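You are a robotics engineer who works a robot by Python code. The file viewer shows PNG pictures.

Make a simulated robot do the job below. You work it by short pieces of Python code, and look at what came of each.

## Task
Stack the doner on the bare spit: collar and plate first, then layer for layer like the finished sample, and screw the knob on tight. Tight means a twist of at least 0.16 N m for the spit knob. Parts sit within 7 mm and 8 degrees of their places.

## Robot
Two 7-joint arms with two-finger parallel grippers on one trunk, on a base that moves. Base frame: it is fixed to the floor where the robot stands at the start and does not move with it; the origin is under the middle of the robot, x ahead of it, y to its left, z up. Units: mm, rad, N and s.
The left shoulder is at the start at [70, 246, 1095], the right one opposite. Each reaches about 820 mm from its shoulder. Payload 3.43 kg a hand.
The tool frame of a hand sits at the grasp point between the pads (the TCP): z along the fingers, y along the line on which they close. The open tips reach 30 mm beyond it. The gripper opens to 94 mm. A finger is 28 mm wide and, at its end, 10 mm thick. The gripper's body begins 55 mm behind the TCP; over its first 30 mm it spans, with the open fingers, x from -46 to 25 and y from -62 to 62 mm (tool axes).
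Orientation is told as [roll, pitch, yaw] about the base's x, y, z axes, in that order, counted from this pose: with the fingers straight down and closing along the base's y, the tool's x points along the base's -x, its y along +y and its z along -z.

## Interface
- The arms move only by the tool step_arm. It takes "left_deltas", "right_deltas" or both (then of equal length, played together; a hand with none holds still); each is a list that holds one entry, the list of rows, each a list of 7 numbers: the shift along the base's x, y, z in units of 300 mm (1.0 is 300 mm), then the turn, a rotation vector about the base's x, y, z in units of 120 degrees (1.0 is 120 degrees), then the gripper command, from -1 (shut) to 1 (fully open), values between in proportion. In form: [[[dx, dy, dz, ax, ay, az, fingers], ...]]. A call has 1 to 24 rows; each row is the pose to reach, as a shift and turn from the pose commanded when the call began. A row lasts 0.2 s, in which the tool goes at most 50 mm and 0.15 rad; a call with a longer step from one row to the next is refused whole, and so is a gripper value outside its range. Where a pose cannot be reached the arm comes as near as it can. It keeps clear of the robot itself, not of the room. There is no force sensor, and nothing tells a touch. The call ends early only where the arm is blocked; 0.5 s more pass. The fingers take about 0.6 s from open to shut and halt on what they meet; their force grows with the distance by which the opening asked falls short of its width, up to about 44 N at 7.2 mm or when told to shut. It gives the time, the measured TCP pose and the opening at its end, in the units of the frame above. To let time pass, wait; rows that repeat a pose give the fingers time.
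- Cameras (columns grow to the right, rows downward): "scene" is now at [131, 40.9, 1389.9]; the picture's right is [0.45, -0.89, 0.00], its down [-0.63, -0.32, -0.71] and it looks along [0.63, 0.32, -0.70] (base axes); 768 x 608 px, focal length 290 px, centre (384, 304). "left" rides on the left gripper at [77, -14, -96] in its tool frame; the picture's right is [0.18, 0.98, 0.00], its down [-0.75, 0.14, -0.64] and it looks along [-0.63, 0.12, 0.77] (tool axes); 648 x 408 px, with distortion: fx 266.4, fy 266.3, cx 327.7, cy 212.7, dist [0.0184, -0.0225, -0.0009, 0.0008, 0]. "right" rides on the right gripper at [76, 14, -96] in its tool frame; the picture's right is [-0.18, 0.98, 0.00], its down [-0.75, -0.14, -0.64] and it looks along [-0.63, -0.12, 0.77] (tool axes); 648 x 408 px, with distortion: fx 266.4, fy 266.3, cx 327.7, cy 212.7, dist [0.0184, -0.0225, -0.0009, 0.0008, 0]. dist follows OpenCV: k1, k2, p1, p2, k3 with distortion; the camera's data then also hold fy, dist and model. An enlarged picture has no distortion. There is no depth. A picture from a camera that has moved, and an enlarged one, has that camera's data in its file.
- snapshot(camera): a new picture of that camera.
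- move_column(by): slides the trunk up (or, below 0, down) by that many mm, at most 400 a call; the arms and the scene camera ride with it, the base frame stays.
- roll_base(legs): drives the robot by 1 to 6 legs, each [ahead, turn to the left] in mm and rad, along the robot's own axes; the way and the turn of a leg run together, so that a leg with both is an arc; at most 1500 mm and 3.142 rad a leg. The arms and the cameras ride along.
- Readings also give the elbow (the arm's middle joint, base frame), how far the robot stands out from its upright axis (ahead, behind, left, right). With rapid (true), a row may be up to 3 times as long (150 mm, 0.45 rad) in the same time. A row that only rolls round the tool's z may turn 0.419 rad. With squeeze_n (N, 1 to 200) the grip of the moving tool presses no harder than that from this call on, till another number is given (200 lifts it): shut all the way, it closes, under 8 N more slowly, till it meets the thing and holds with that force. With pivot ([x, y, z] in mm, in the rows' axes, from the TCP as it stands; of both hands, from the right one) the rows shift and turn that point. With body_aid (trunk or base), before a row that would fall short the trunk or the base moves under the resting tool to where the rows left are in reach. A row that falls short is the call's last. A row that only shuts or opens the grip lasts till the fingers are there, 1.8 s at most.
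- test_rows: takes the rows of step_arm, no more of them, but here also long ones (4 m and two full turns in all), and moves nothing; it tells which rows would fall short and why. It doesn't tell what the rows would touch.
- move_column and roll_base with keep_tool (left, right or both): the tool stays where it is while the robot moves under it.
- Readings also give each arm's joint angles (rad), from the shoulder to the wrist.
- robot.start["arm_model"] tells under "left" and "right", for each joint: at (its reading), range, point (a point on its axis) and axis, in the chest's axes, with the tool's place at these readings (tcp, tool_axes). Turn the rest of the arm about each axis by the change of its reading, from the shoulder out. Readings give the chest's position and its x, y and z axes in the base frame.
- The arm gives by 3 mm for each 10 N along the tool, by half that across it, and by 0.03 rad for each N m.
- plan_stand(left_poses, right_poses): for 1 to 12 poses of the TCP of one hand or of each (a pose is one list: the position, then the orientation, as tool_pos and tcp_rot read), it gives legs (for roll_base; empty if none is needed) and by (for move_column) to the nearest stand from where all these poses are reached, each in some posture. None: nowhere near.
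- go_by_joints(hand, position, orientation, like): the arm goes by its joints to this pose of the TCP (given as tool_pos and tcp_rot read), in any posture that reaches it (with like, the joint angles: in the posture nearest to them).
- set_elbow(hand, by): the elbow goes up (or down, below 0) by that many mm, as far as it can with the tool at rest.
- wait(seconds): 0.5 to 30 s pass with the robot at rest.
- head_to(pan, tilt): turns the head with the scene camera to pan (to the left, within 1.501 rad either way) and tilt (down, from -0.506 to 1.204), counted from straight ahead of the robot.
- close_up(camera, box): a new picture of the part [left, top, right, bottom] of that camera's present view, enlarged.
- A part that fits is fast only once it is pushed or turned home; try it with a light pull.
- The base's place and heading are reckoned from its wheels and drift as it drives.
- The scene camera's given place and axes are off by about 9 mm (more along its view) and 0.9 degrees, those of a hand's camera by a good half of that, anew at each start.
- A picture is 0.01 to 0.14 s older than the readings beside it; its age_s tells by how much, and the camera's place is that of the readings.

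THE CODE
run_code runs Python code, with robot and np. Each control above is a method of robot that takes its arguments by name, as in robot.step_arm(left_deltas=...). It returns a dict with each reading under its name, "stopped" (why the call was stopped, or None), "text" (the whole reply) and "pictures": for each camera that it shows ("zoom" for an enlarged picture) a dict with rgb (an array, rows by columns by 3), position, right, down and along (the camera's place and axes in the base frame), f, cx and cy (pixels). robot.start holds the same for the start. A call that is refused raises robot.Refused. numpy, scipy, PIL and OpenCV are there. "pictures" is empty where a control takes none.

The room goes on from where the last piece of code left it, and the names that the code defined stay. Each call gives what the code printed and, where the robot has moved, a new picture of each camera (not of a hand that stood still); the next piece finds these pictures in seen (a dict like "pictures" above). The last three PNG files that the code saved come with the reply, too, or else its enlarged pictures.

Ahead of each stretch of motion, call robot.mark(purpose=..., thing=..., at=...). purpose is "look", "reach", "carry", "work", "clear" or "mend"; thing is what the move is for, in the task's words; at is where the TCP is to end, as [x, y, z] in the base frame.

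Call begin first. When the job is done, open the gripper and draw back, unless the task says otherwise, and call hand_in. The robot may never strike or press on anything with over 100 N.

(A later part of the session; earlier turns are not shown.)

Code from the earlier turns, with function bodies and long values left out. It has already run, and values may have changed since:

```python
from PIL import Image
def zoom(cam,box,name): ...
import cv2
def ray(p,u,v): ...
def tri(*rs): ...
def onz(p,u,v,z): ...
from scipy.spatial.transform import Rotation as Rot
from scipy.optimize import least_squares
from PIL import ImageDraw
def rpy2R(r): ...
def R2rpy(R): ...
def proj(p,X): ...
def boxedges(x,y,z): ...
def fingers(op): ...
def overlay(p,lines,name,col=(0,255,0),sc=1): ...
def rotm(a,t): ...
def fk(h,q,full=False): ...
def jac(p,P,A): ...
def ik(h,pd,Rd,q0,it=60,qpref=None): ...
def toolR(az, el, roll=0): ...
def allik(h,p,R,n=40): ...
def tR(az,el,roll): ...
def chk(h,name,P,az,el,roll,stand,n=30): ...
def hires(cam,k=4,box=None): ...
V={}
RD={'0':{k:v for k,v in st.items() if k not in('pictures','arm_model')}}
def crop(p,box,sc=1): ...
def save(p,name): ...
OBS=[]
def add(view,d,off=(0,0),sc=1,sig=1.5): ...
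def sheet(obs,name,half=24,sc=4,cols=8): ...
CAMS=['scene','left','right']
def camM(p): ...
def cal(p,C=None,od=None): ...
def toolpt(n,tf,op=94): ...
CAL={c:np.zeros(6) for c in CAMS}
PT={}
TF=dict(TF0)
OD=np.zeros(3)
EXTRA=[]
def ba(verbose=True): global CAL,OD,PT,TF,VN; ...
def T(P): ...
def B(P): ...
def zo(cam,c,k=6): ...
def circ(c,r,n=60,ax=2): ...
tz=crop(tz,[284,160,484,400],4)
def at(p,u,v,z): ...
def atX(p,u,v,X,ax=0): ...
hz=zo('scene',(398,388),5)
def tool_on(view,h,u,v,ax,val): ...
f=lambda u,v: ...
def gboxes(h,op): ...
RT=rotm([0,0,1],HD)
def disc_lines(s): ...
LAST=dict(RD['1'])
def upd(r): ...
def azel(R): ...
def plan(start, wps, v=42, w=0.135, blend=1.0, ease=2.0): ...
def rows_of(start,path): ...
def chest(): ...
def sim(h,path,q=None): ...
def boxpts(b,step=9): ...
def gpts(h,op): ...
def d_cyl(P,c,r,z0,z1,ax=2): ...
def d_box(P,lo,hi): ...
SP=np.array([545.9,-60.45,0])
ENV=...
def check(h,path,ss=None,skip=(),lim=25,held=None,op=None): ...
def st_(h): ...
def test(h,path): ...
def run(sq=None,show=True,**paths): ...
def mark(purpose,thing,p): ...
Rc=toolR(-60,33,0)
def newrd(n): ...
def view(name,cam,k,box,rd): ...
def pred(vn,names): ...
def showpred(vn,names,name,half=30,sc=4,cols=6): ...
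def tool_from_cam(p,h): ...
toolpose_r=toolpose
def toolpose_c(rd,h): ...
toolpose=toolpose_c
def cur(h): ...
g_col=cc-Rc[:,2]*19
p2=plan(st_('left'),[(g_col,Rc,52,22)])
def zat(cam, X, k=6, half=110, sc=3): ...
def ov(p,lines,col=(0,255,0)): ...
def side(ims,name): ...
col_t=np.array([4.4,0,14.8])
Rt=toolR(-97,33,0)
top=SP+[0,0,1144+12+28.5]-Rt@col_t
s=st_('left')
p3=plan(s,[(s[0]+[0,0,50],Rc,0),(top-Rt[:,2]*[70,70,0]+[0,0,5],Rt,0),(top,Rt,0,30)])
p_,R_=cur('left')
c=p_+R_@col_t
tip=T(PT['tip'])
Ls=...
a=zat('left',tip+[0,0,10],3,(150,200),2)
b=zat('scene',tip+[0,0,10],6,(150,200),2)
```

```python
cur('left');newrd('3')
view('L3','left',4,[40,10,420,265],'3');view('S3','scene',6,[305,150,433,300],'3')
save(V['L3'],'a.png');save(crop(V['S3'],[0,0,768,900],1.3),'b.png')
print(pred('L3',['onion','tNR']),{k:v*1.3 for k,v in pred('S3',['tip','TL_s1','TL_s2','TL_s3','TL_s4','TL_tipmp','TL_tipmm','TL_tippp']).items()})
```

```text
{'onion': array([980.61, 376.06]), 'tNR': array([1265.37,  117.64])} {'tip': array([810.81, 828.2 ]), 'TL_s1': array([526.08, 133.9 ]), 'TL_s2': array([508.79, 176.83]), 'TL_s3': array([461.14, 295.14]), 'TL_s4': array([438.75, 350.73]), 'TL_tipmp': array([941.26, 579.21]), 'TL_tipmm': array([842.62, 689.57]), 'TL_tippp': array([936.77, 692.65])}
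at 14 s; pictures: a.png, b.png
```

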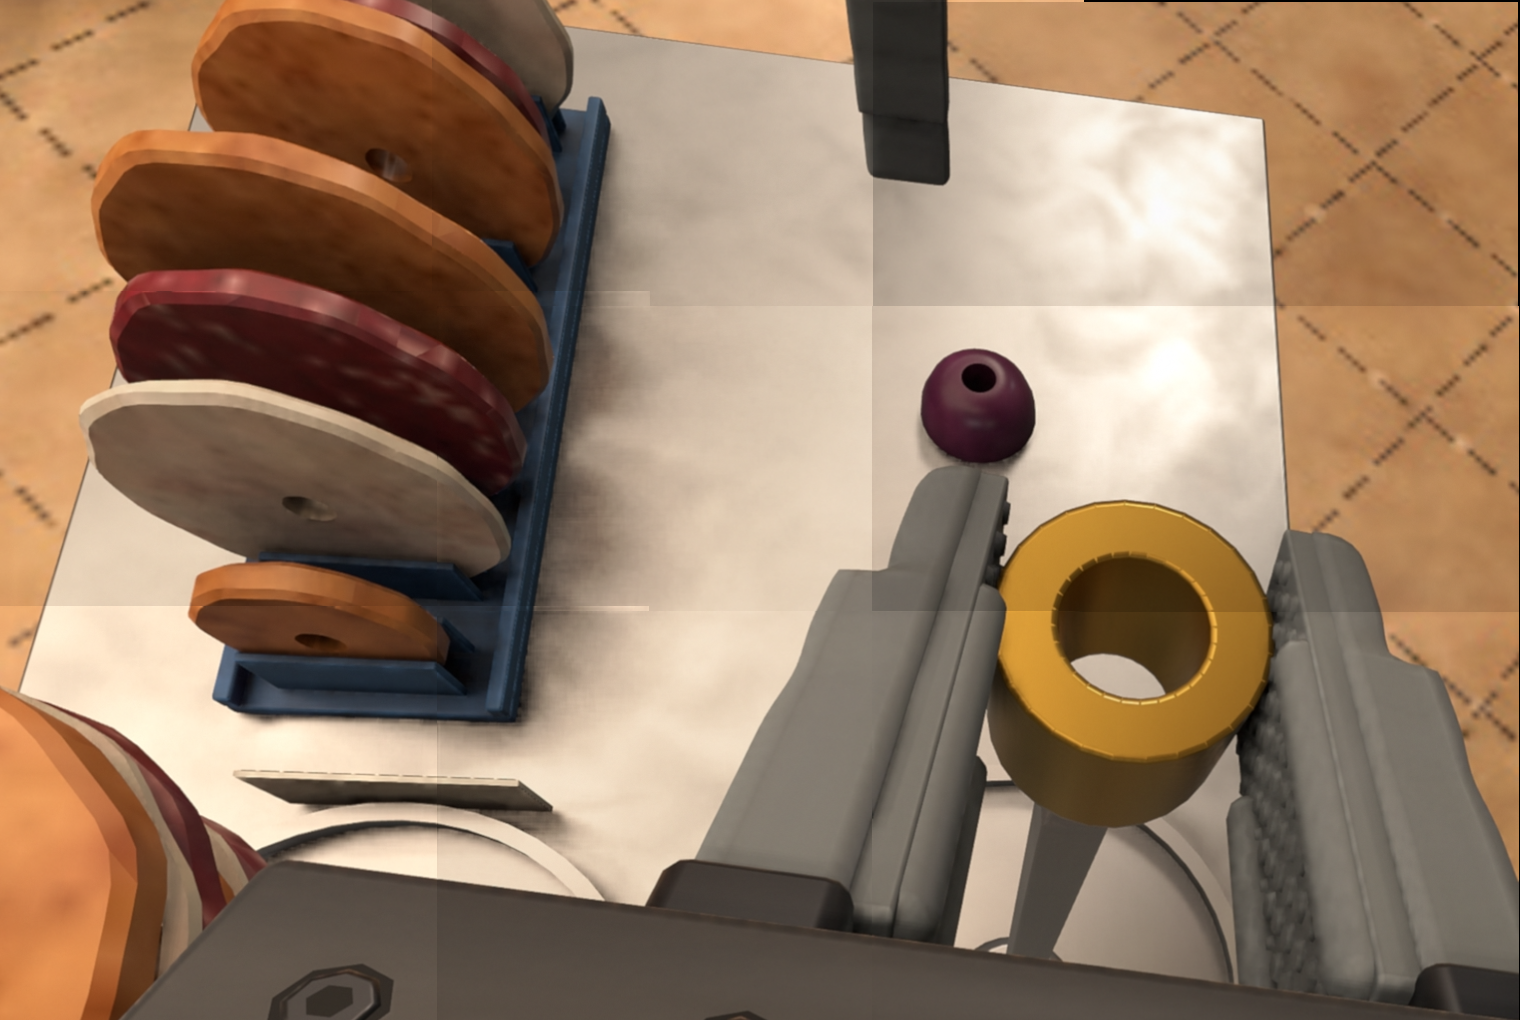

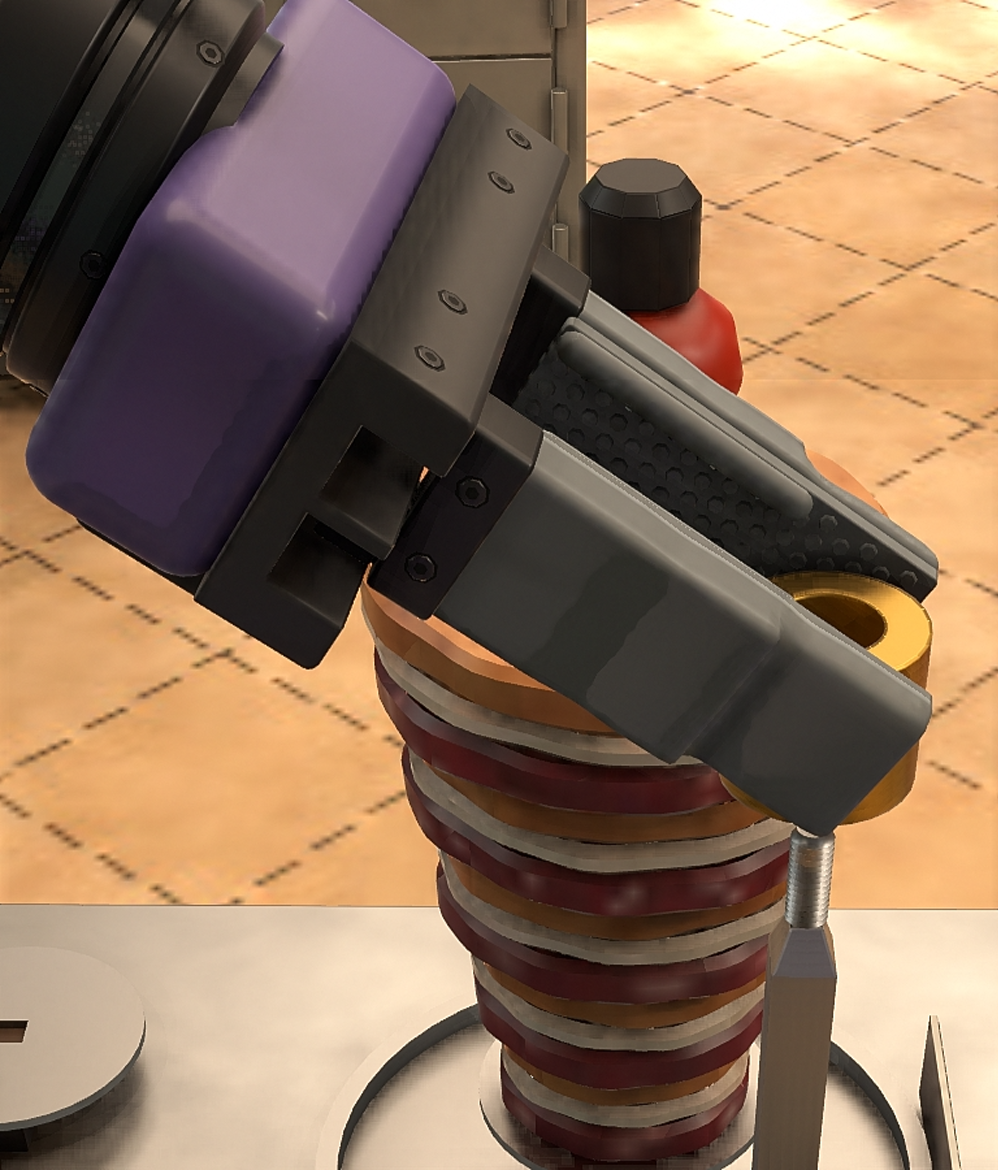

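```python
add('L3',dict(onion=(979,377.5),tNR=(1264,119),oR2=(387,164),wR=(308.5,509)),sig=1.5)
add('S3',dict(TL_s1=(518.5,138),TL_s2=(500.5,182),TL_s3=(453,301),TL_s4=(430,358),sknob=(641,176)),sc=1.3,sig=1.2)
EDG=[('L3',(1,-1),1033,805),('L3',(1,-1),1008,952),('L3',(-1,1),1107,828),('L3',(-1,1),1052,957)]
for sg,u,v in (((-1,-1),836,985),((-1,-1),826,1165),((1,1),768,975),((1,1),754,1165)): EDG.append(('S3',sg,u/1.3,v/1.3))
OBS[:]=[o for o in OBS if o[1] not in('g1','g2','g3','seam2','oL1','wR2')]
def ba(verbose=True):
    global CAL,PT,TF,OD,VN
    names=sorted({o[1] for o in OBS if not o[1].startswith(('T_','TL_','TR_'))})
    views=sorted({o[0] for o in OBS}|{e[0] for e in EDG});tfk=list(TF)
    for n in names:
        if n not in PT:
            rs=[ray(cal(V[o[0]]),o[2],o[3]) for o in OBS if o[1]==n]
            PT[n]=tri(*rs)[0] if len(rs)>1 else rs[0][0]+rs[0][1]*(rs[0][0][2]-820)/-rs[0][1][2]
    P0={n:PT[n].copy() for n in names};M0={v:camM(V[v]) for v in views}
    x0=np.r_[np.concatenate([CAL[c] for c in CAMS]),OD,[TF[k] for k in tfk],np.zeros(6*len(views)),np.concatenate([PT[n] for n in names])]
    def unpack(x):
        C={c:x[6*i:6*i+6] for i,c in enumerate(CAMS)};od=x[18:21];i=21
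        tf=dict(zip(tfk,x[i:i+len(tfk)]));i+=len(tfk)
        vn={v:x[i+6*j:i+6*j+6] for j,v in enumerate(views)};i+=6*len(views)
        return C,od,tf,vn,{n:x[i+3*j:i+3*j+3] for j,n in enumerate(names)}
    TP={}
    for v,n,u,w,s in OBS:
        if n.startswith(('T_','TL_','TR_')):
            h=V[v]['cam'] if n[1]=='_' else ('left' if n[1]=='L' else 'right');rd=RD[V[v]['rd']];TP[v,n]=(*toolpose(rd,h),rd[h+'_opening'])
    def res(x,detail=False):
        C,od,tf,vn,pt=unpack(x);out=[];cw={};c0={}
        for v in views:
            p=V[v];c=C[p['cam']]+vn[v];a=np.linalg.norm(c[:3])+1e-12
            c0[v]=(p['position']+M0[v]@c[3:],M0[v]@rotm(c[:3]/a,a))
            if p['rd']=='0': Rz=rotm([0,0,1],od[2]);cw[v]=(Rz@c0[v][0]+np.r_[od[:2],0],Rz@c0[v][1])
            else: cw[v]=c0[v]
        def pj(c,v,X):
            y=(X-c[0])@c[1];p=V[v];return np.array([p['cx']+p['f']*y[0]/y[2],p['cy']+p['f']*y[1]/y[2]])
        for v,n,u,w,s in OBS:
            if (v,n) in TP: tp,Rm,op=TP[v,n];uv=pj(c0[v],v,tp+Rm@toolpt(n.split('_')[1],tf,op))
            else: uv=pj(cw[v],v,pt[n])
            out+=[(uv[0]-u)/s,(uv[1]-w)/s]
        for v,sg,u,w in EDG:
            o=RT@np.array([sg[0]*5.95,sg[1]*5.95,0]);a=pj(cw[v],v,pt['hub']+o);b=pj(cw[v],v,pt['tip']+o-[0,0,30]);d=(b-a)/np.linalg.norm(b-a)
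            out+=[(d[0]*(w-a[1])-d[1]*(u-a[0]))/1.2,0]
        if detail: return np.array(out).reshape(-1,2)
        for c in CAMS: out+=list(C[c]/((1 if c=='scene' else 0.6)*np.array([.011,.011,.011,6,6,9])))
        out+=list(od/np.array([5,5,.01]))
        for v in views: out+=list(vn[v]/np.array([.0005]*3+[.3]*3))
        out+=[(tf['tz']-30)/1.0,(tf['tx']-13.5)/1.0,(tf['sx']-24.7)/1]
        for n in names:
            out+=list((pt[n]-P0[n])/300)
            if n.startswith('F_'): out.append(pt[n][2]/1.)
        for f in EXTRA: out+=list(f(pt))
        return np.array(out)
    s=least_squares(res,x0,loss='soft_l1',f_scale=2,x_scale='jac',max_nfev=25)
    CAL,OD,TF,VN,pt=unpack(s.x);PT.update(pt)
    sd=np.sqrt(np.diag(np.linalg.inv(s.jac.T@s.jac)));Cs,_,tfs,_,pts=unpack(sd)
    if verbose:
        print('cost %.1f'%s.cost)
        for c in CAMS: print(c,np.degrees(CAL[c][:3]),CAL[c][3:],'+-',np.degrees(Cs[c][:3]),Cs[c][3:])
        print('od',OD,{k:round(float(v),1) for k,v in TF.items()})
        for o,e in zip(OBS+[[e[0],e[1],0,0,1.2] for e in EDG],res(s.x,True)):
            if np.abs(e).max()>1.7: print('  res',o[:2],e*o[4])
    return pts
sd=ba()
for n in('collar','tip','hub','tomato','onion','tNL','plate','knob','sknob','oR2','wR'): print(n,T(PT[n]),sd[n])
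print({k:v[3:] for k,v in VN.items()})
```

```text
cost 46.0
scene [-0.57  0.26 -0.48] [ 6.67  0.31 11.61] +- [0.06 0.04 0.03] [0.52 0.61 0.56]
left [-0.12 -0.04 -0.42] [2.98 6.4  5.48] +- [0.06 0.06 0.06] [0.37 0.41 0.55]
right [0.24 0.15 0.04] [ 5.27  3.49 11.82] +- [0.11 0.1  0.09] [0.33 0.44 0.56]
od [-0.44  1.38 -0.  ] {'sx': 24.4, 'sz': -65.2, 'sy1': 39.5, 'sy2': 21.6, 'tx': 13.6, 'ty': 48.1, 'tz': 29.0}
  res ['L0', 'T_tipmm'] [-1.49  3.66]
  res ['R0', 'T_tippm'] [-0.94 -3.89]
  res ['L3', (1, -1)] [2.07 0.  ]
  res ['L3', (-1, 1)] [2.56 0.  ]
  res ['S3', (-1, -1)] [5.04 0.  ]
collar [469.07 191.23 809.07] [0.42 0.35 0.77]
tip [ 547.39  -61.99 1144.12] [0.43 0.33 0.7 ]
hub [546.94 -61.92 806.74] [0.52 0.39 1.28]
tomato [538.49 315.65 823.68] [0.56 0.77 1.15]
onion [ 570.53 -387.11  811.3 ] [0.63 0.45 0.95]
tNL [394.45 617.16 780.34] [0.6  1.11 1.28]
plate [882.14 203.39 804.14] [2.31 1.69 2.42]
knob [874.4  312.57 809.23] [2.57 2.26 3.  ]
sknob [ 831.19  -34.43 1147.53] [19.79  8.47  8.1 ]
oR2 [ 844.   -438.13  857.65] [2.38 1.01 2.13]
wR [ 843.46 -256.46  857.8 ] [2.15 0.64 2.25]
{'L0': array([-0.33,  0.19, -0.05]), 'L1': array([0.02, 0.1 , 0.09]), 'L2': array([ 0.2 , -0.24, -0.03]), 'L3': array([ 0.1 , -0.02,  0.01]), 'R0': array([ 0.02, -0.06, -0.03]), 'R1': array([0.01, 0.09, 0.05]), 'S0': array([ 0.17,  0.5 , -0.19]), 'S1': array([-0.03, -0.13,  0.12]), 'S2': array([-0.07, -0.17,  0.05]), 'S3': array([-0.05, -0.09,  0.03])}
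at 14 s; pictures: none, as the robot has not moved
```

```python
SP[:2]=(T(PT['tip'])[:2]*2+T(PT['hub'])[:2])/3;ZT=780.;print(SP)
def fitcirc(obs,c0,r0,fix=None,n=np.array([0,0,1.])):
    # obs: (pic,u,v) on a circle with normal n; table axes
    rs=[(T(o),T(d)) for o,d in (ray(cal(p),u,v) for p,u,v in obs)]
    def f(x):
        e=[np.linalg.norm(o+d*((x[:3]-o)@n)/(d@n)-x[:3])-x[3] for o,d in rs]
        return np.r_[e,(x[:3]-c0)/30,(x[3]-r0)/3,[(x[k]-v)/s for k,v,s in (fix or [])]]
    s=least_squares(f,np.r_[c0,r0]);return s.x,s.fun[:len(rs)]
p_,R_=cur('left');c=p_+R_@col_t
c2=at(V['L3'],1134,628,c[2]);print(c,c2)
c=c2;col_t=R_.T@(c-p_);print(col_t)
Ls=[circ(c,16.8),circ(c,9.3),circ(c-[0,0,28.5],16.8),circ(SP+[0,0,1144],3.1)]+[L+SP for L in boxedges((-5.9,5.9),(-5.9,5.9),(807,1114.5))]
side([ov(crop(V['L3'],[950,480,1300,980],1.8),Ls),ov(crop(V['S3'],[520,420,760,900],1.9),Ls)],'a.png')
```

```text
[547.24 -61.97   0.  ]
[ 547.26  -61.55 1184.08] [ 546.9   -61.6  1184.08]
[ 4.45  0.35 14.88]
at 14 s; pictures: a.png
```

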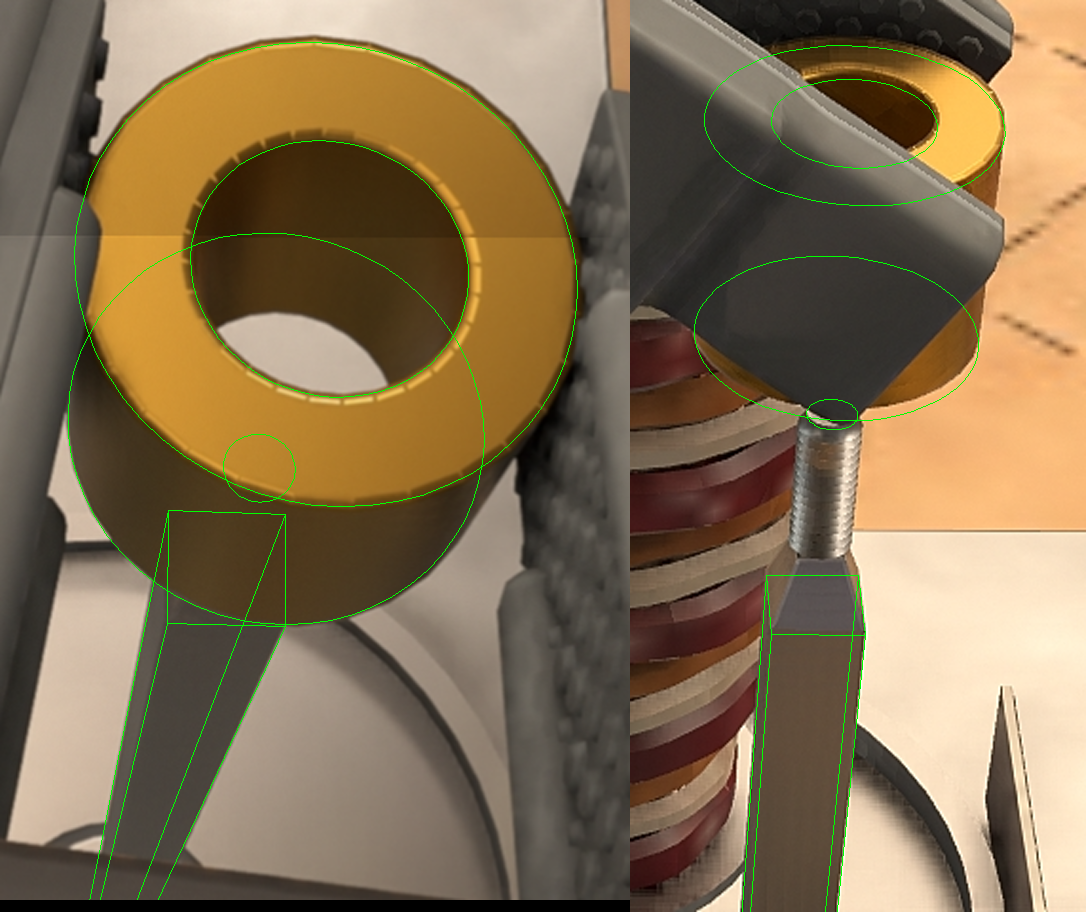

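```python
s=st_('left');Rt=toolR(-97,33,0)
xy=(SP-Rt@col_t)*[1,1,0]
p4=plan(s,[(xy+[0,0,s[0][2]-8],Rt,0,12),(xy+[0,0,s[0][2]-55],Rt,0,18),(xy+[0,0,856],Rt,0,36),(xy+[0,0,840.8],Rt,0,12)]);check('left',p4,skip=('collar',),op=34)
r=run(left=p4)
p_,R_=cur('left');c=p_+R_@col_t;print(c)
Ls=[circ(c,16.8),circ(c,9.3),circ(c-[0,0,28],16.8),circ(SP+[0,0,806.7],23)]+[L+SP for L in boxedges((-5.9,5.9),(-5.9,5.9),(c[2],900))]
a=zat('left',c,3,(200,200),2);b=zat('scene',c,6,(100,130),3)
side([ov(a,Ls),ov(b,Ls)],'a.png')
```

```text
rows 15 ikerr 0.0 limit margin [0.12 0.2  2.31 0.74 1.17 1.34 1.16] min|q6| 1.15 q [ 2.15 -0.2   0.16  1.66  1.7  -1.15  0.9 ] elbow [ 395.  165. 1226.]
 near: hub/hand 6@14, spit/hand 8@3, tray/hand 14@14
left at [547.56 -46.72 841.14] [-96.84  32.93  -0.06] err [-1.85  0.5   0.34] [-0.06  0.06  0.19] open 33.1 q [2.147, -0.152, 0.195, 1.663, 1.632, -1.101, 0.887] elbow [ 400.  178. 1225.] chest [71.5, 14.8, 1094.8] t 16.9
[545.44 -61.48 836.79]
at 17 s; pictures: scene, left, a.png
```

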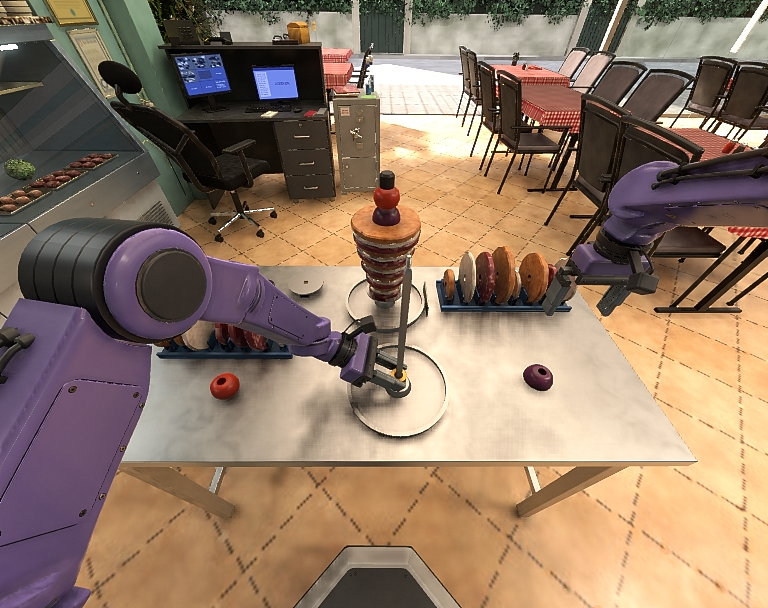

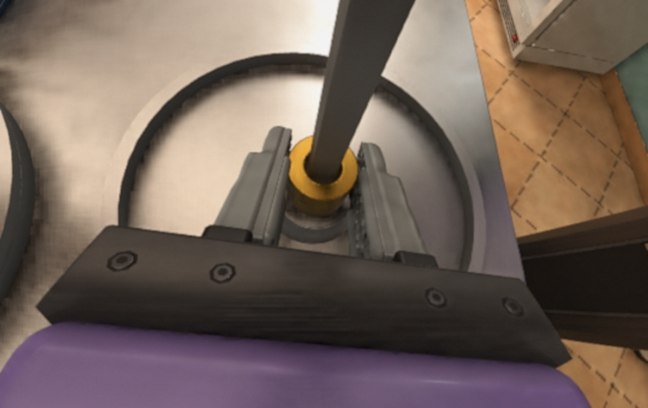

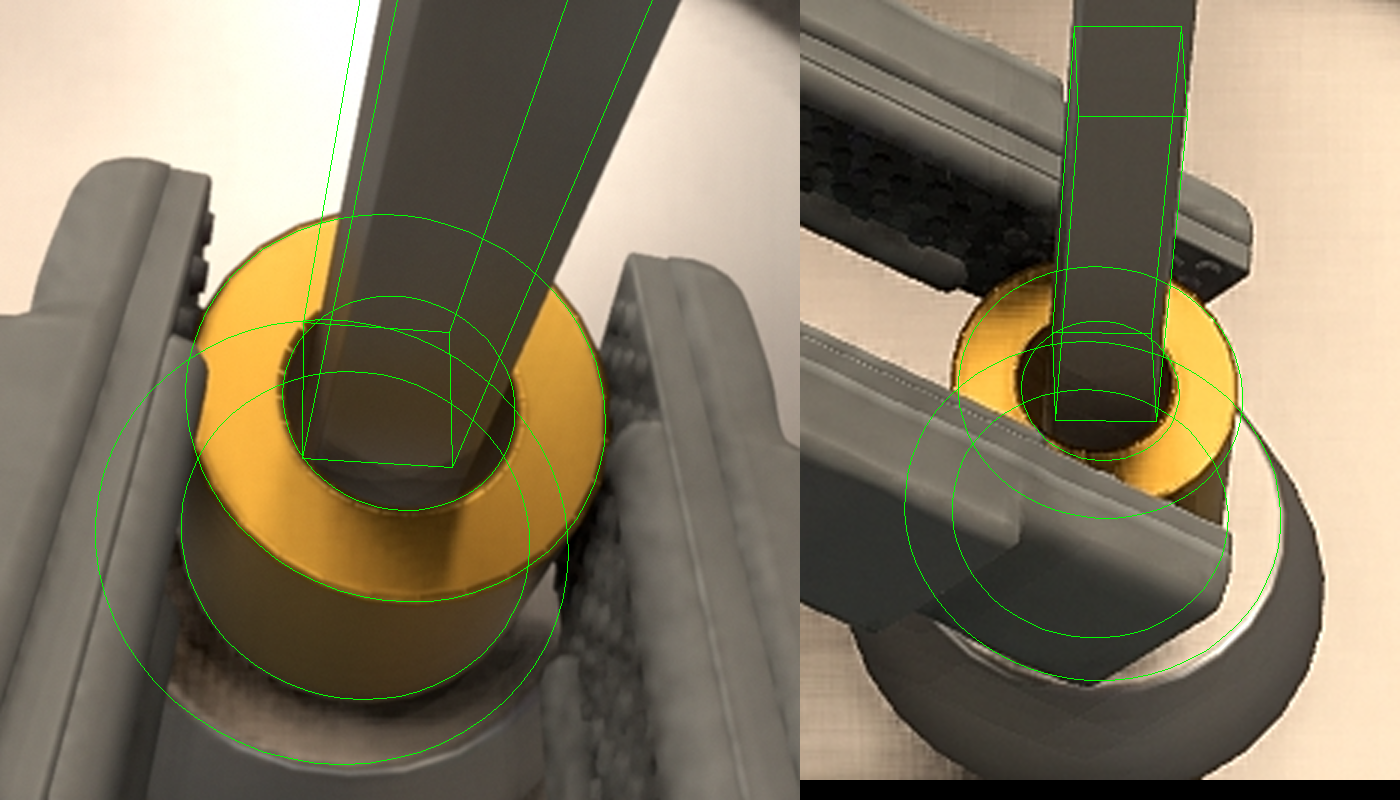

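```python
newrd('4')
view('L4','left',3,[100,0,530,260],'4');view('S4','scene',6,[330,330,458,431],'4')
def three(h):
    cp,cR=chest();p,R=fk(h,np.array(LAST[h+'_joint angles']));print('cam',cur(h)[0],'read',T(LAST[h+'_tool_pos']),'fk',T(cR@p+cp))
three('left')
s=st_('left')
mark("clear","collar",s[0]-Rt[:,2]*70)
r=run(left=[(s[0],s[1],50)])
three('left')
c=cur('left');c=c[0]+c[1]@col_t
Ls=[circ(c,16.8),circ(c,9.3),circ(c-[0,0,28],16.8),circ(SP+[0,0,806.7],23)]+[L+SP for L in boxedges((-5.9,5.9),(-5.9,5.9),(c[2],900))]
a=zat('left',c,3,(200,200),2);b=zat('scene',c,6,(100,130),3)
side([ov(a,Ls),ov(b,Ls)],'a.png')
```

```text
cam [547.56 -46.72 841.14] read [549.14 -45.   840.1 ] fk [548.71 -45.78 840.14]
left at [547.44 -47.17 840.73] [-96.85  32.96  -0.06] err [-0.12 -0.45 -0.41] [ 0.02 -0.   -0.01] open 50.1 q [2.145, -0.154, 0.197, 1.662, 1.632, -1.101, 0.887] elbow [ 400.  178. 1225.] chest [71.4, 14.7, 1094.8] t 17.5
cam [547.44 -47.17 840.73] read [549.03 -45.5  839.7 ] fk [547.65 -47.15 839.6 ]
at 18 s; pictures: scene, left, a.png
```

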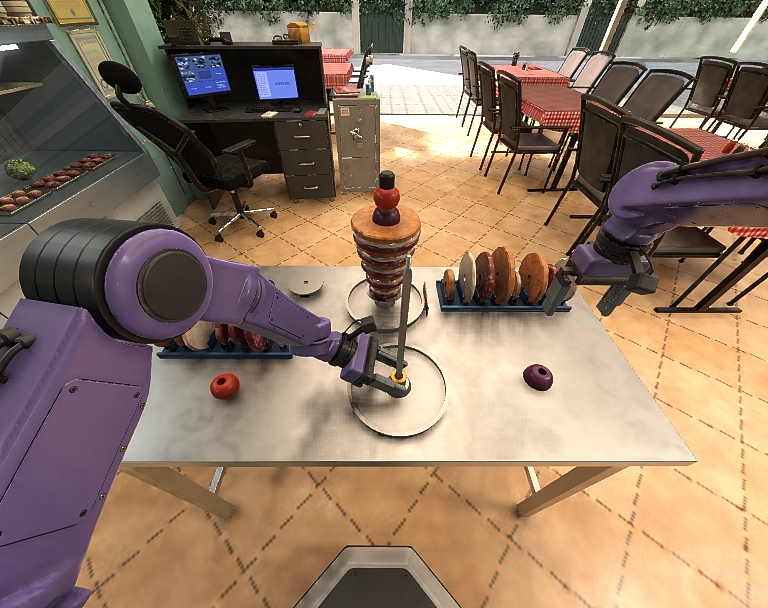

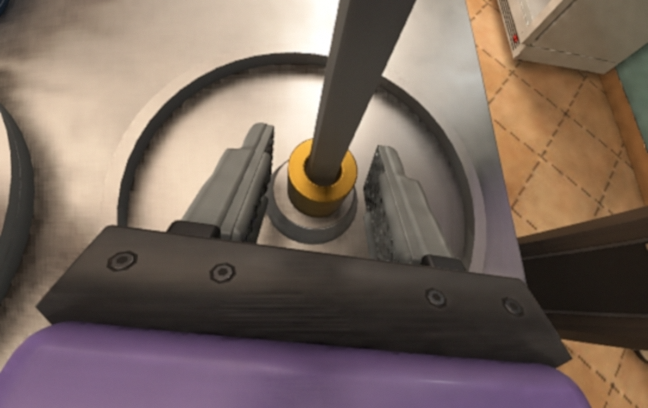

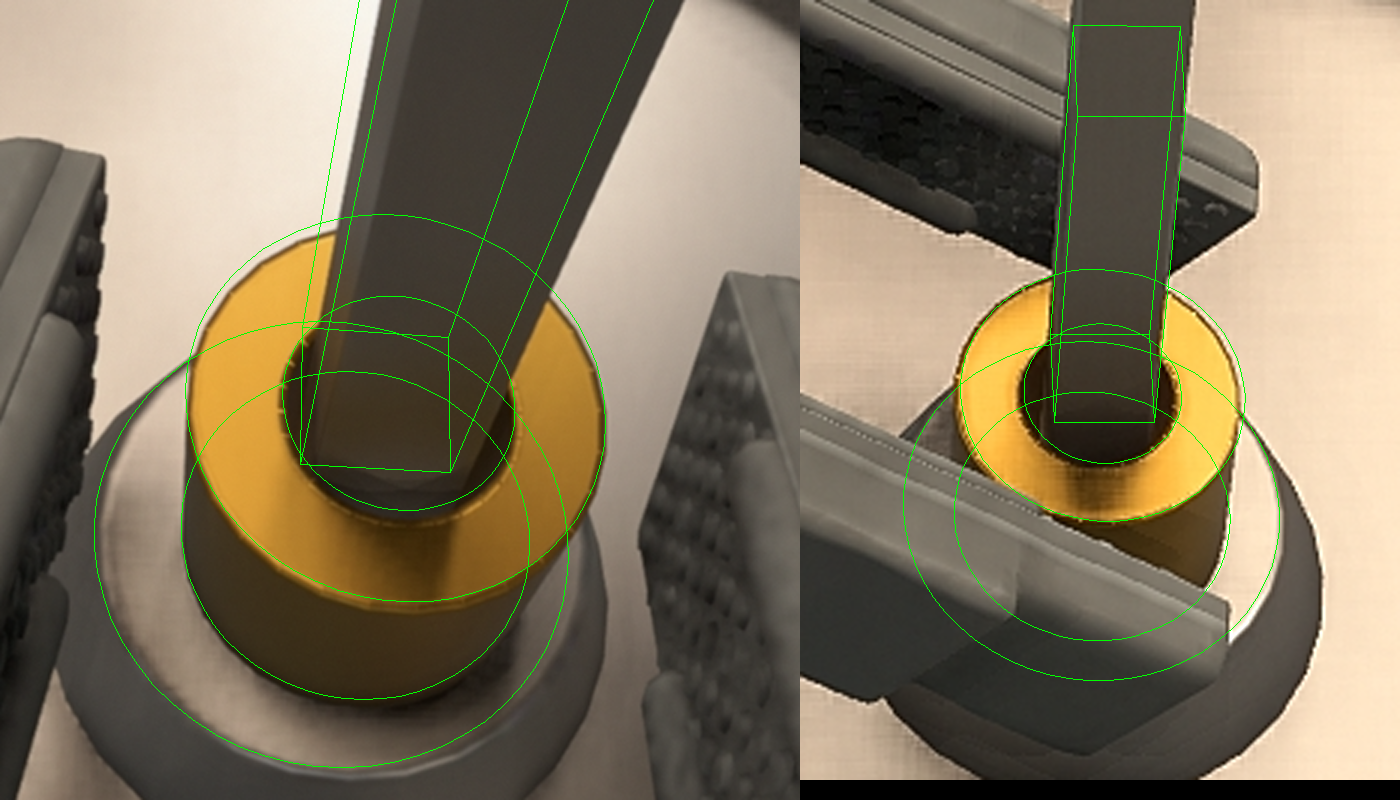

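```python
tz2=crop(zo('scene',(408,275)),[284,160,484,400],4)
hz2=zo('scene',(398,388),5)
for a_,b_,box,nm in ((tz,tz2,(330,60,520,600),'tip'),(hz,hz2,(520,380,660,520),'rim'),(hz,hz2,(330,520,470,570),'rim2')):
    g=lambda p:cv2.cvtColor(p['rgb'],cv2.COLOR_RGB2GRAY)[box[1]:box[3],box[0]:box[2]].astype(np.float32)
    print(nm,cv2.phaseCorrelate(g(a_),g(b_),cv2.createHanningWindow(g(a_).shape[::-1],cv2.CV_32F)),b_['position']-a_['position'],b_['along']-a_['along'])
save(V['L4'],'a.png');save(crop(V['S4'],[0,0,560,480],2),'b.png')
print({k:v*2 for k,v in pred('S4',['TL_s1','TL_s2','TL_s3','TL_s4','TL_tipmp','TL_tipmm','TL_tippp']).items()})
```

```text
tip ((-4.00230886605911, 4.009143002498547), 0.5415495345621933) [ 0.1 -0.1  0.3] [-0. -0. -0.]
rim ((-0.26599778972526167, 0.15248594814285354), 0.9949504824148284) [ 0.1 -0.1  0.3] [-0. -0. -0.]
rim2 ((0.5427799425806654, 0.19372094228369718), 0.5917048418521881) [ 0.1 -0.1  0.3] [-0. -0. -0.]
{'TL_s1': array([537.39, 126.08]), 'TL_s2': array([523.04, 209.19]), 'TL_s3': array([485.59, 426.04]), 'TL_s4': array([468.95, 522.4 ]), 'TL_tipmp': array([928.02, 467.38]), 'TL_tipmm': array([840.26, 526.  ]), 'TL_tippp': array([916.09, 642.77])}
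at 18 s; pictures: a.png, b.png
```

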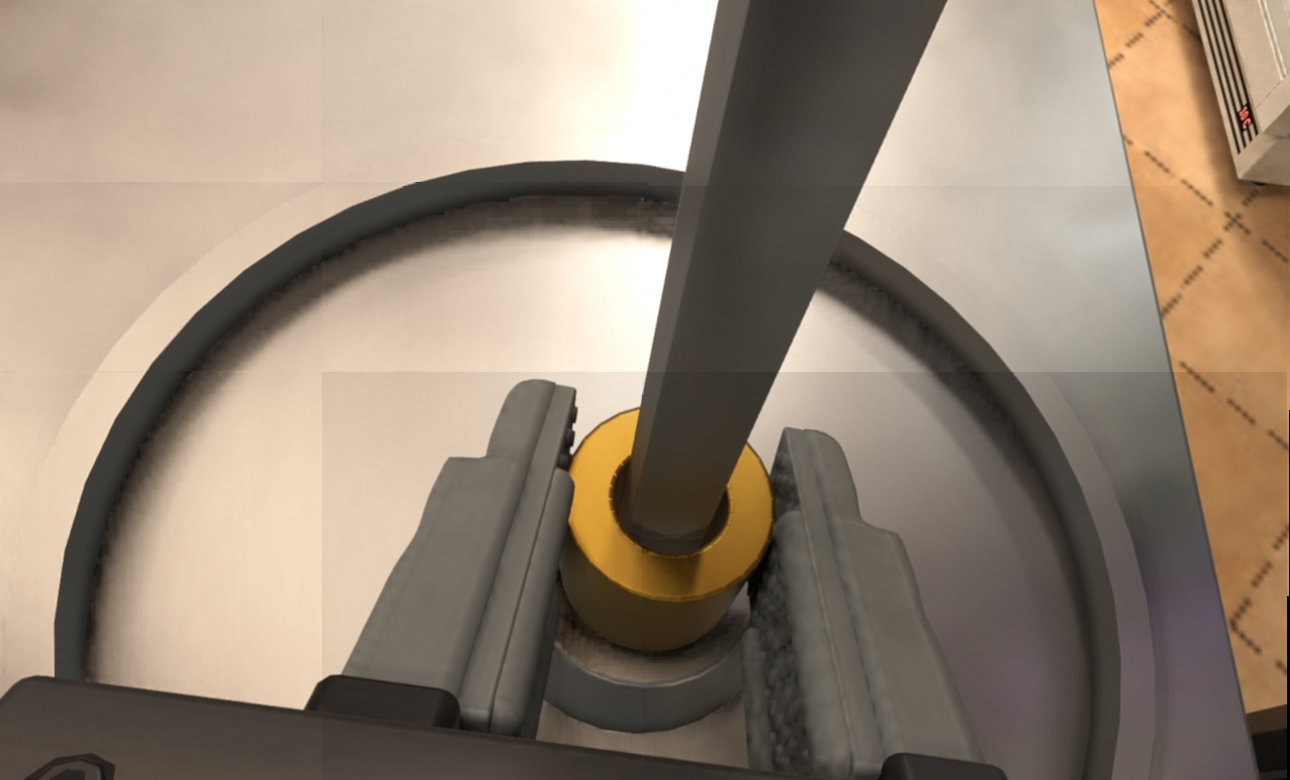

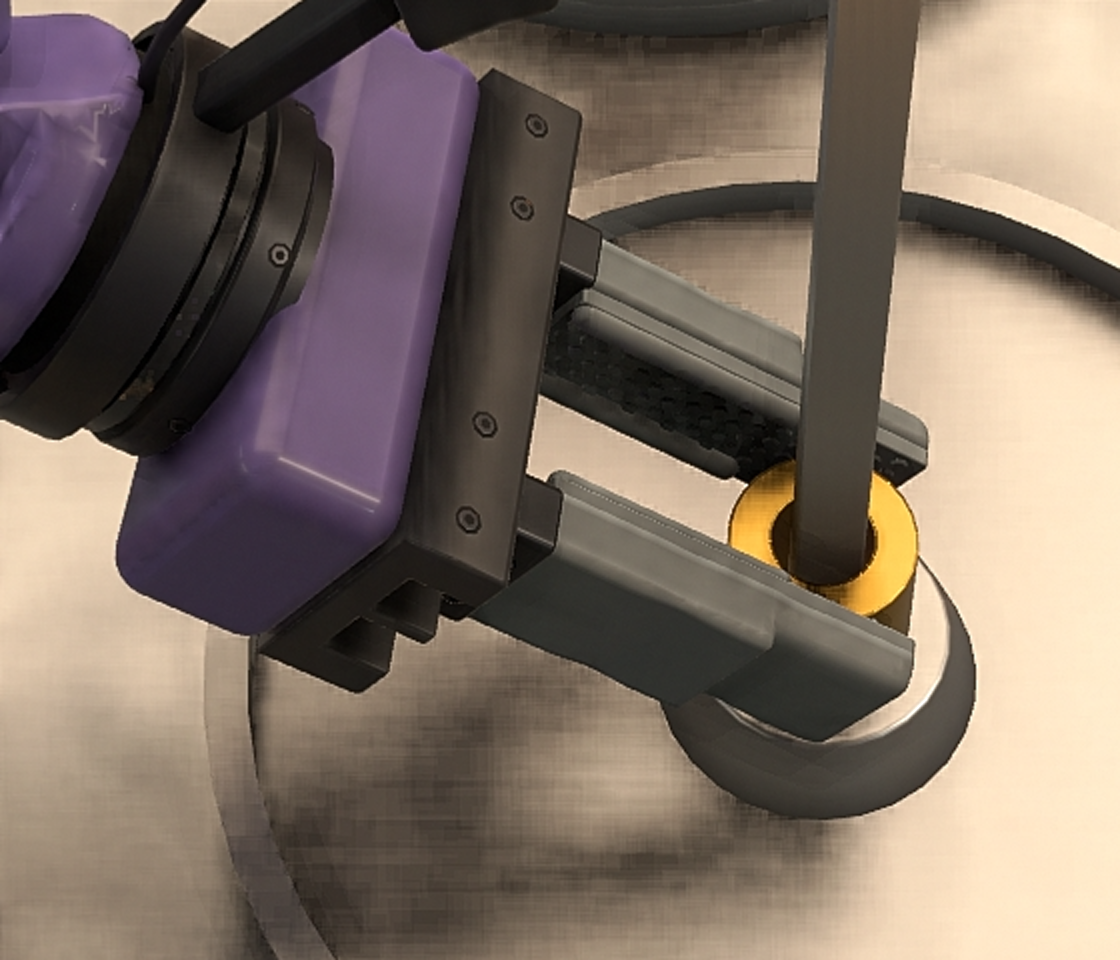

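```python
add('S4',dict(TL_s1=(537,125),TL_s2=(522,207.5),TL_s3=(485,424),TL_s4=(469,519.5)),sc=2,sig=1.2)
EDG+=[('L4',(1,-1),718,0),('L4',(1,-1),640,405),('L4',(-1,1),946,0),('L4',(-1,1),740,455)]
EDG+=[('S4',(1,1),829/2,0),('S4',(1,1),795/2,470/2),('S4',(-1,-1),920/2,0),('S4',(-1,-1),872/2,480/2)]
EDG[:]=[e for e in EDG if not(e[0]=='S3' and e[1]==(-1,-1) and e[3]>800)]
EXTRA[0]=lambda p:[(p['tNL'][2]-p['tNR'][2])/.5,(p['tNL'][2]-p['tFL'][2])/.5,*( (p['tip'][:2]-p['hub'][:2])/2.), np.dot(p['tNR']-p['tNL'],p['tFL']-p['tNL'])/1200/1.]
sd=ba()
for n in('collar','tip','hub','tomato','onion','tNL','plate','knob','oR2','wR'): print(n,T(PT[n]),sd[n])
print({k:v[3:] for k,v in VN.items()})
```

```text
cost 38.6
scene [-0.6   0.26 -0.49] [ 6.62  0.14 11.5 ] +- [0.06 0.04 0.03] [0.5  0.58 0.52]
left [-0.11  0.03 -0.47] [2.73 6.38 5.38] +- [0.06 0.05 0.06] [0.33 0.37 0.52]
right [0.24 0.15 0.04] [ 5.26  3.52 11.73] +- [0.11 0.1  0.09] [0.32 0.42 0.53]
od [-0.59  1.42 -0.  ] {'sx': 24.4, 'sz': -65.3, 'sy1': 39.4, 'sy2': 21.6, 'tx': 13.6, 'ty': 48.1, 'tz': 29.0}
  res ['L0', 'T_tipmm'] [-1.73  3.39]
  res ['R0', 'T_tippm'] [-0.9  -3.96]
collar [469.08 191.33 809.03] [0.4  0.35 0.75]
tip [ 547.61  -61.78 1144.03] [0.41 0.34 0.67]
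hub [545.97 -61.54 807.83] [0.42 0.4  1.22]
tomato [538.45 315.78 823.61] [0.54 0.76 1.13]
onion [ 570.39 -387.08  811.37] [0.62 0.45 0.93]
tNL [394.14 617.05 780.59] [0.59 1.1  1.25]
plate [882.94 203.76 803.33] [2.3  1.67 2.4 ]
knob [875.2  313.13 808.4 ] [2.57 2.24 2.98]
oR2 [ 843.72 -437.93  857.56] [2.35 1.01 2.13]
wR [ 842.92 -256.16  857.99] [2.1  0.65 2.24]
{'L0': array([-0.19,  0.25, -0.03]), 'L1': array([0.01, 0.07, 0.07]), 'L2': array([ 0.2 , -0.19, -0.02]), 'L3': array([ 0.09, -0.06, -0.  ]), 'L4': array([-0.09, -0.03, -0.  ]), 'R0': array([ 0.02, -0.04, -0.02]), 'R1': array([0.01, 0.07, 0.04]), 'S0': array([ 0.15,  0.45, -0.13]), 'S1': array([-0.04, -0.15,  0.09]), 'S2': array([-0.07, -0.21,  0.07]), 'S3': array([-0.06, -0.1 ,  0.01]), 'S4': array([ 0.03,  0.08, -0.03])}
at 18 s; pictures: none, as the robot has not moved
```

```python
LOG=[]
def logrd(rd,h):
    if 'ctool_'+h in rd:
        q=np.array(rd[h+'_joint angles'])
        if not any(l[0]==h and np.abs(l[1]-q).max()<0.01 for l in LOG): LOG.append((h,q,toolpose_r(rd,h),rd['ctool_'+h],np.array(rd['chest position']),np.array(rd['chest axes']).T))
for k in RD:
    for h in('left','right'):
        if k in('0','1') or h=='left': logrd(RD[k],h)
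def showlog(hh):
    for h,q,(p,R),(pc,Rc_),cp,cR in LOG:
        if h==hh:
            pf,Rf=fk(h,q);print(q,'cam-read',T(pc-p),np.degrees(T(Rot.from_matrix(Rc_@R.T).as_rotvec())),'fk-read',T(cR@pf+cp-p),np.degrees(T(Rot.from_matrix(cR@Rf@R.T).as_rotvec())))
showlog('left');showlog('right')
print(T(RD['3']['left_tool_pos']),T(RD['4']['left_tool_pos']))
def cur(h):
    p=robot.snapshot(camera=h)['pictures'][h];tp,Rm=tool_from_cam(p,h);LAST['ctool_'+h]=(tp,Rm);logrd(LAST,h);return T(tp),RT.T@Rm
def spit(z):
    a=np.array([545.7,-61.5,808.]);b=T(PT['tip']);return a+(b-a)*(z-a[2])/(b[2]-a[2])
```

```text
[ 2.96 -0.19 -0.9   1.88  0.73 -1.56 -0.5 ] cam-read [-0.54 -2.6   1.85] [-0.03 -0.03 -0.05] fk-read [ 0.01 -1.66 -0.29] [-0.12  0.11 -0.07]
[ 2.46  0.34 -0.47  2.35  1.85 -1.24  0.39] cam-read [ 0.54  0.44 -0.19] [ 0.01  0.03 -0.03] fk-read [0.03 0.05 0.26] [-0.01 -0.   -0.16]
[ 2.85 -0.07  0.26  1.58  1.48 -1.52  1.84] cam-read [0.77 0.32 0.84] [0.07 0.1  0.08] fk-read [-0.69  0.35 -0.13] [-0.02  0.07  0.  ]
[ 2.15 -0.15  0.2   1.66  1.63 -1.1   0.89] cam-read [-1.58 -1.72  1.04] [-0.05  0.02 -0.04] fk-read [-0.43 -0.78  0.04] [-0.    0.02  0.04]
[ 2.67  0.17 -0.19  1.57  0.28 -1.27  0.14] cam-read [ 0.76 -0.3   1.1 ] [-0.06 -0.12 -0.04] fk-read [-0.12  0.62 -1.17] [ 0.07 -0.04 -0.1 ]
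[ 548.38  -47.18 1187.6 ] [549.14 -45.   840.1 ]
at 18 s; pictures: none, as the robot has not moved
```

```python
ENV.pop('collar');ENV['hub']=lambda P:np.minimum(d_cyl(P,SP,27,ZT,808),d_cyl(P,SP,17,ZT,836))
def gboxes(h,op):
    s=-1 if h=='left' else 1;w=op/2;Bx=[]
    for k in(-1,1):
        Bx+=[((-14,14),sorted((k*w,k*(w+10))),(3,29.5)),((-14,14),sorted((k*w,k*(w+15.5))),(-45,3)),((-17,17),sorted((k*w,k*(w+17))),(-56,-44))]
    Bx+=[((-25,25),(-48,48),(-106,-55.5)),((-46,-25),(-35,35),(-106,-55)),((-42,42),(-42,42),(-142,-106)),((66,105),sorted((s*-2,s*33)),(-126,-86)),((35,70),sorted((s*0,s*24)),(-138,-110))]
    return Bx
PC=T(PT['plate'])
def plate_grasp(az,d,e,rho=35,h=811):
    Rg=toolR(az,e,90);f=np.array([np.cos(np.radians(az)),np.sin(np.radians(az)),0]);rt=np.array([f[1],-f[0],0])
    return PC*[1,1,0]-f*(rho+29.5*np.cos(np.radians(e)))+rt*d+[0,0,h],Rg,f,rt
gp,Rg,f_,rt_=plate_grasp(24,15,19)
pre=gp-f_*42+[0,0,14]
s=st_('left')
pA=plan(s,[(s[0]-Rt[:,2]*55,Rt,50,30),(np.array([610,75,935.]),toolR(-40,35,45),30),(pre-f_*50+[0,0,40]-rt_*8,toolR(20,22,85),21),(pre,Rg,21,25)])
sA=check('left',pA)
for x in sA[::2]: print(x['q'],x['el'].round(),round(x['e'],1))
pB=plan((pre,Rg,21),[(gp-f_*22,Rg,21,14),(gp,Rg,21,10)]);sB=check('left',pB,sim('left',pB,sA[-1]['q']))
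pl_t=np.array([-15,0,64.5]);held=circ([0,0,0],52,40,ax=1)+pl_t
Rt=toolR(-66,0,90);top=spit(1158)-Rt@pl_t
pC=plan((gp,Rg,4),[(gp+[0,0,45],toolR(24,8,90),4,15),(gp+[-40,15,130],toolR(20,0,90),4),(np.array([640,130,1100.]),toolR(-20,0,90),4),(top-Rt[:,2]*60+[0,0,12],Rt,4),(top,Rt,4,25)])
sC=check('left',pC,sim('left',pC,sB[-1]['q']),skip=('plate','block'),held=held)
for x in sC[::2]: print(x['q'],x['el'].round(),round(x['e'],1))
pD=plan((top,Rt,4),[(spit(850)-Rt@pl_t,Rt,4,30)]);sD=check('left',pD,sim('left',pD,sC[-1]['q']),skip=('plate','block'))
```

```text
rows 21 ikerr 194.5 limit margin [0.36 0.09 1.85 0.25 0.14 1.7  2.09] min|q6| 0.03 q [ 1.41 -0.31  0.04  0.28  1.46  0.97 -0.26] elbow [ 409.  139. 1020.]
 near: hub/hand 6@0, sample/arm 13@19, spit/hand 15@0, sample/hand 16@20, tray/hand 16@0, table/hand 16@20
[ 2.16 -0.15  0.19  1.67  1.63 -1.1   0.89] [ 397.  179. 1228.] 0.0
[ 2.24 -0.09  0.14  1.73  1.59 -1.16  0.91] [ 388.  197. 1249.] 0.0
[ 2.38 -0.08  0.11  1.88  1.7  -1.    0.71] [ 364.  203. 1283.] 0.0
[ 2.5  -0.08  0.11  2.01  1.93 -0.82  0.39] [ 339.  203. 1309.] 0.0
[ 2.59 -0.12  0.1   2.1   2.31 -0.74  0.03] [ 318.  191. 1324.] 0.0
[ 2.58 -0.32  0.07  2.09  2.73 -0.72 -0.19] [ 313.  137. 1312.] 0.0
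[ 2.5  -0.32  0.02  1.92  2.73 -0.48 -0.32] [ 331.  138. 1297.] 21.3
[ 2.37 -0.32 -0.06  1.71  2.73 -0.28 -0.41] [ 356.  140. 1272.] 43.6
[ 2.18 -0.32 -0.17  1.44  2.73 -0.11 -0.48] [ 386.  143. 1230.] 66.3
[ 1.41 -0.32 -0.72  0.28  2.73  0.55 -0.47] [ 416.  156. 1026.] 100.1
[ 1.41 -0.31  0.04  0.28  1.46  0.97 -0.26] [ 409.  139. 1020.] 58.9
 rows 7 ikerr 129.3 limit margin [1.56 0.1  2.41 0.25 1.38 1.9  2.74] min|q6| 0.80 q [ 1.32 -0.27 -0.16  0.28  1.34  0.8   0.21] elbow [407. 155. 998.]
 near: table/arm -1@5, table/hand 2@4, plate/hand 4@6, block/hand 5@6, stray/arm 13@5, sample/arm 13@0, sample/hand 14@3, lrack/hand 14@6
 rows 22 ikerr 809.2 limit margin [1.64 0.13 0.76 0.25 1.26 1.76 2.61] min|q6| 0.41 q [ 1.25 -0.14  1.8   0.28 -1.59  0.41  0.31] elbow [ 413.  158. 1012.]
 near: table/held -4@0, table/arm -0@0, table/hand 5@0, sample/arm 9@9, stray/arm 14@1, sample/hand 14@0, lrack/hand 15@0, L7/hand 20@5, spit/held 21@17
[ 1.33 -0.27 -0.15  0.28  1.32  0.8   0.22] [407. 155. 998.] 35.1
[ 1.33 -0.27 -0.1   0.28  1.11  0.89  0.3 ] [407. 153. 999.] 39.6
[ 1.33 -0.27 -0.09  0.28  0.88  1.    0.4 ] [407. 153. 999.] 60.4
[ 1.33 -0.27 -0.    0.28  0.62  1.11  0.4 ] [406. 151. 999.] 118.8
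[ 1.33 -0.14  1.19  0.28 -0.59  1.11  0.31] [ 415.  159. 1017.] 176.9
[ 1.25 -0.14  1.8   0.28 -1.35  1.11  0.31] [ 413.  158. 1012.] 229.0
[ 1.25 -0.14  1.8   0.28 -1.52  1.11  0.31] [ 413.  158. 1012.] 282.8
[ 1.25 -0.14  1.8   0.28 -1.59  0.82  0.31] [ 413.  158. 1012.] 358.8
[ 1.25 -0.14  1.8   0.28 -1.59  0.64  0.31] [ 413.  158. 1012.] 426.2
[ 1.25 -0.14  1.8   0.28 -1.59  0.48  0.31] [ 413.  158. 1012.] 462.1
[ 1.25 -0.14  1.8   0.28 -1.59  0.42  0.31] [ 413.  158. 1012.] 447.3
 rows 13 ikerr 786.8 limit margin [1.72 0.26 0.76 0.25 1.27 2.46 2.69] min|q6| 0.19 q [ 1.25 -0.14  1.8   0.28 -1.59  0.19  0.31] elbow [ 413.  158. 1012.]
 near: sample/arm 9@0, tray/hand 9@12, hub/hand 19@12, table/hand 22@12
at 18 s; pictures: none, as the robot has not moved
```

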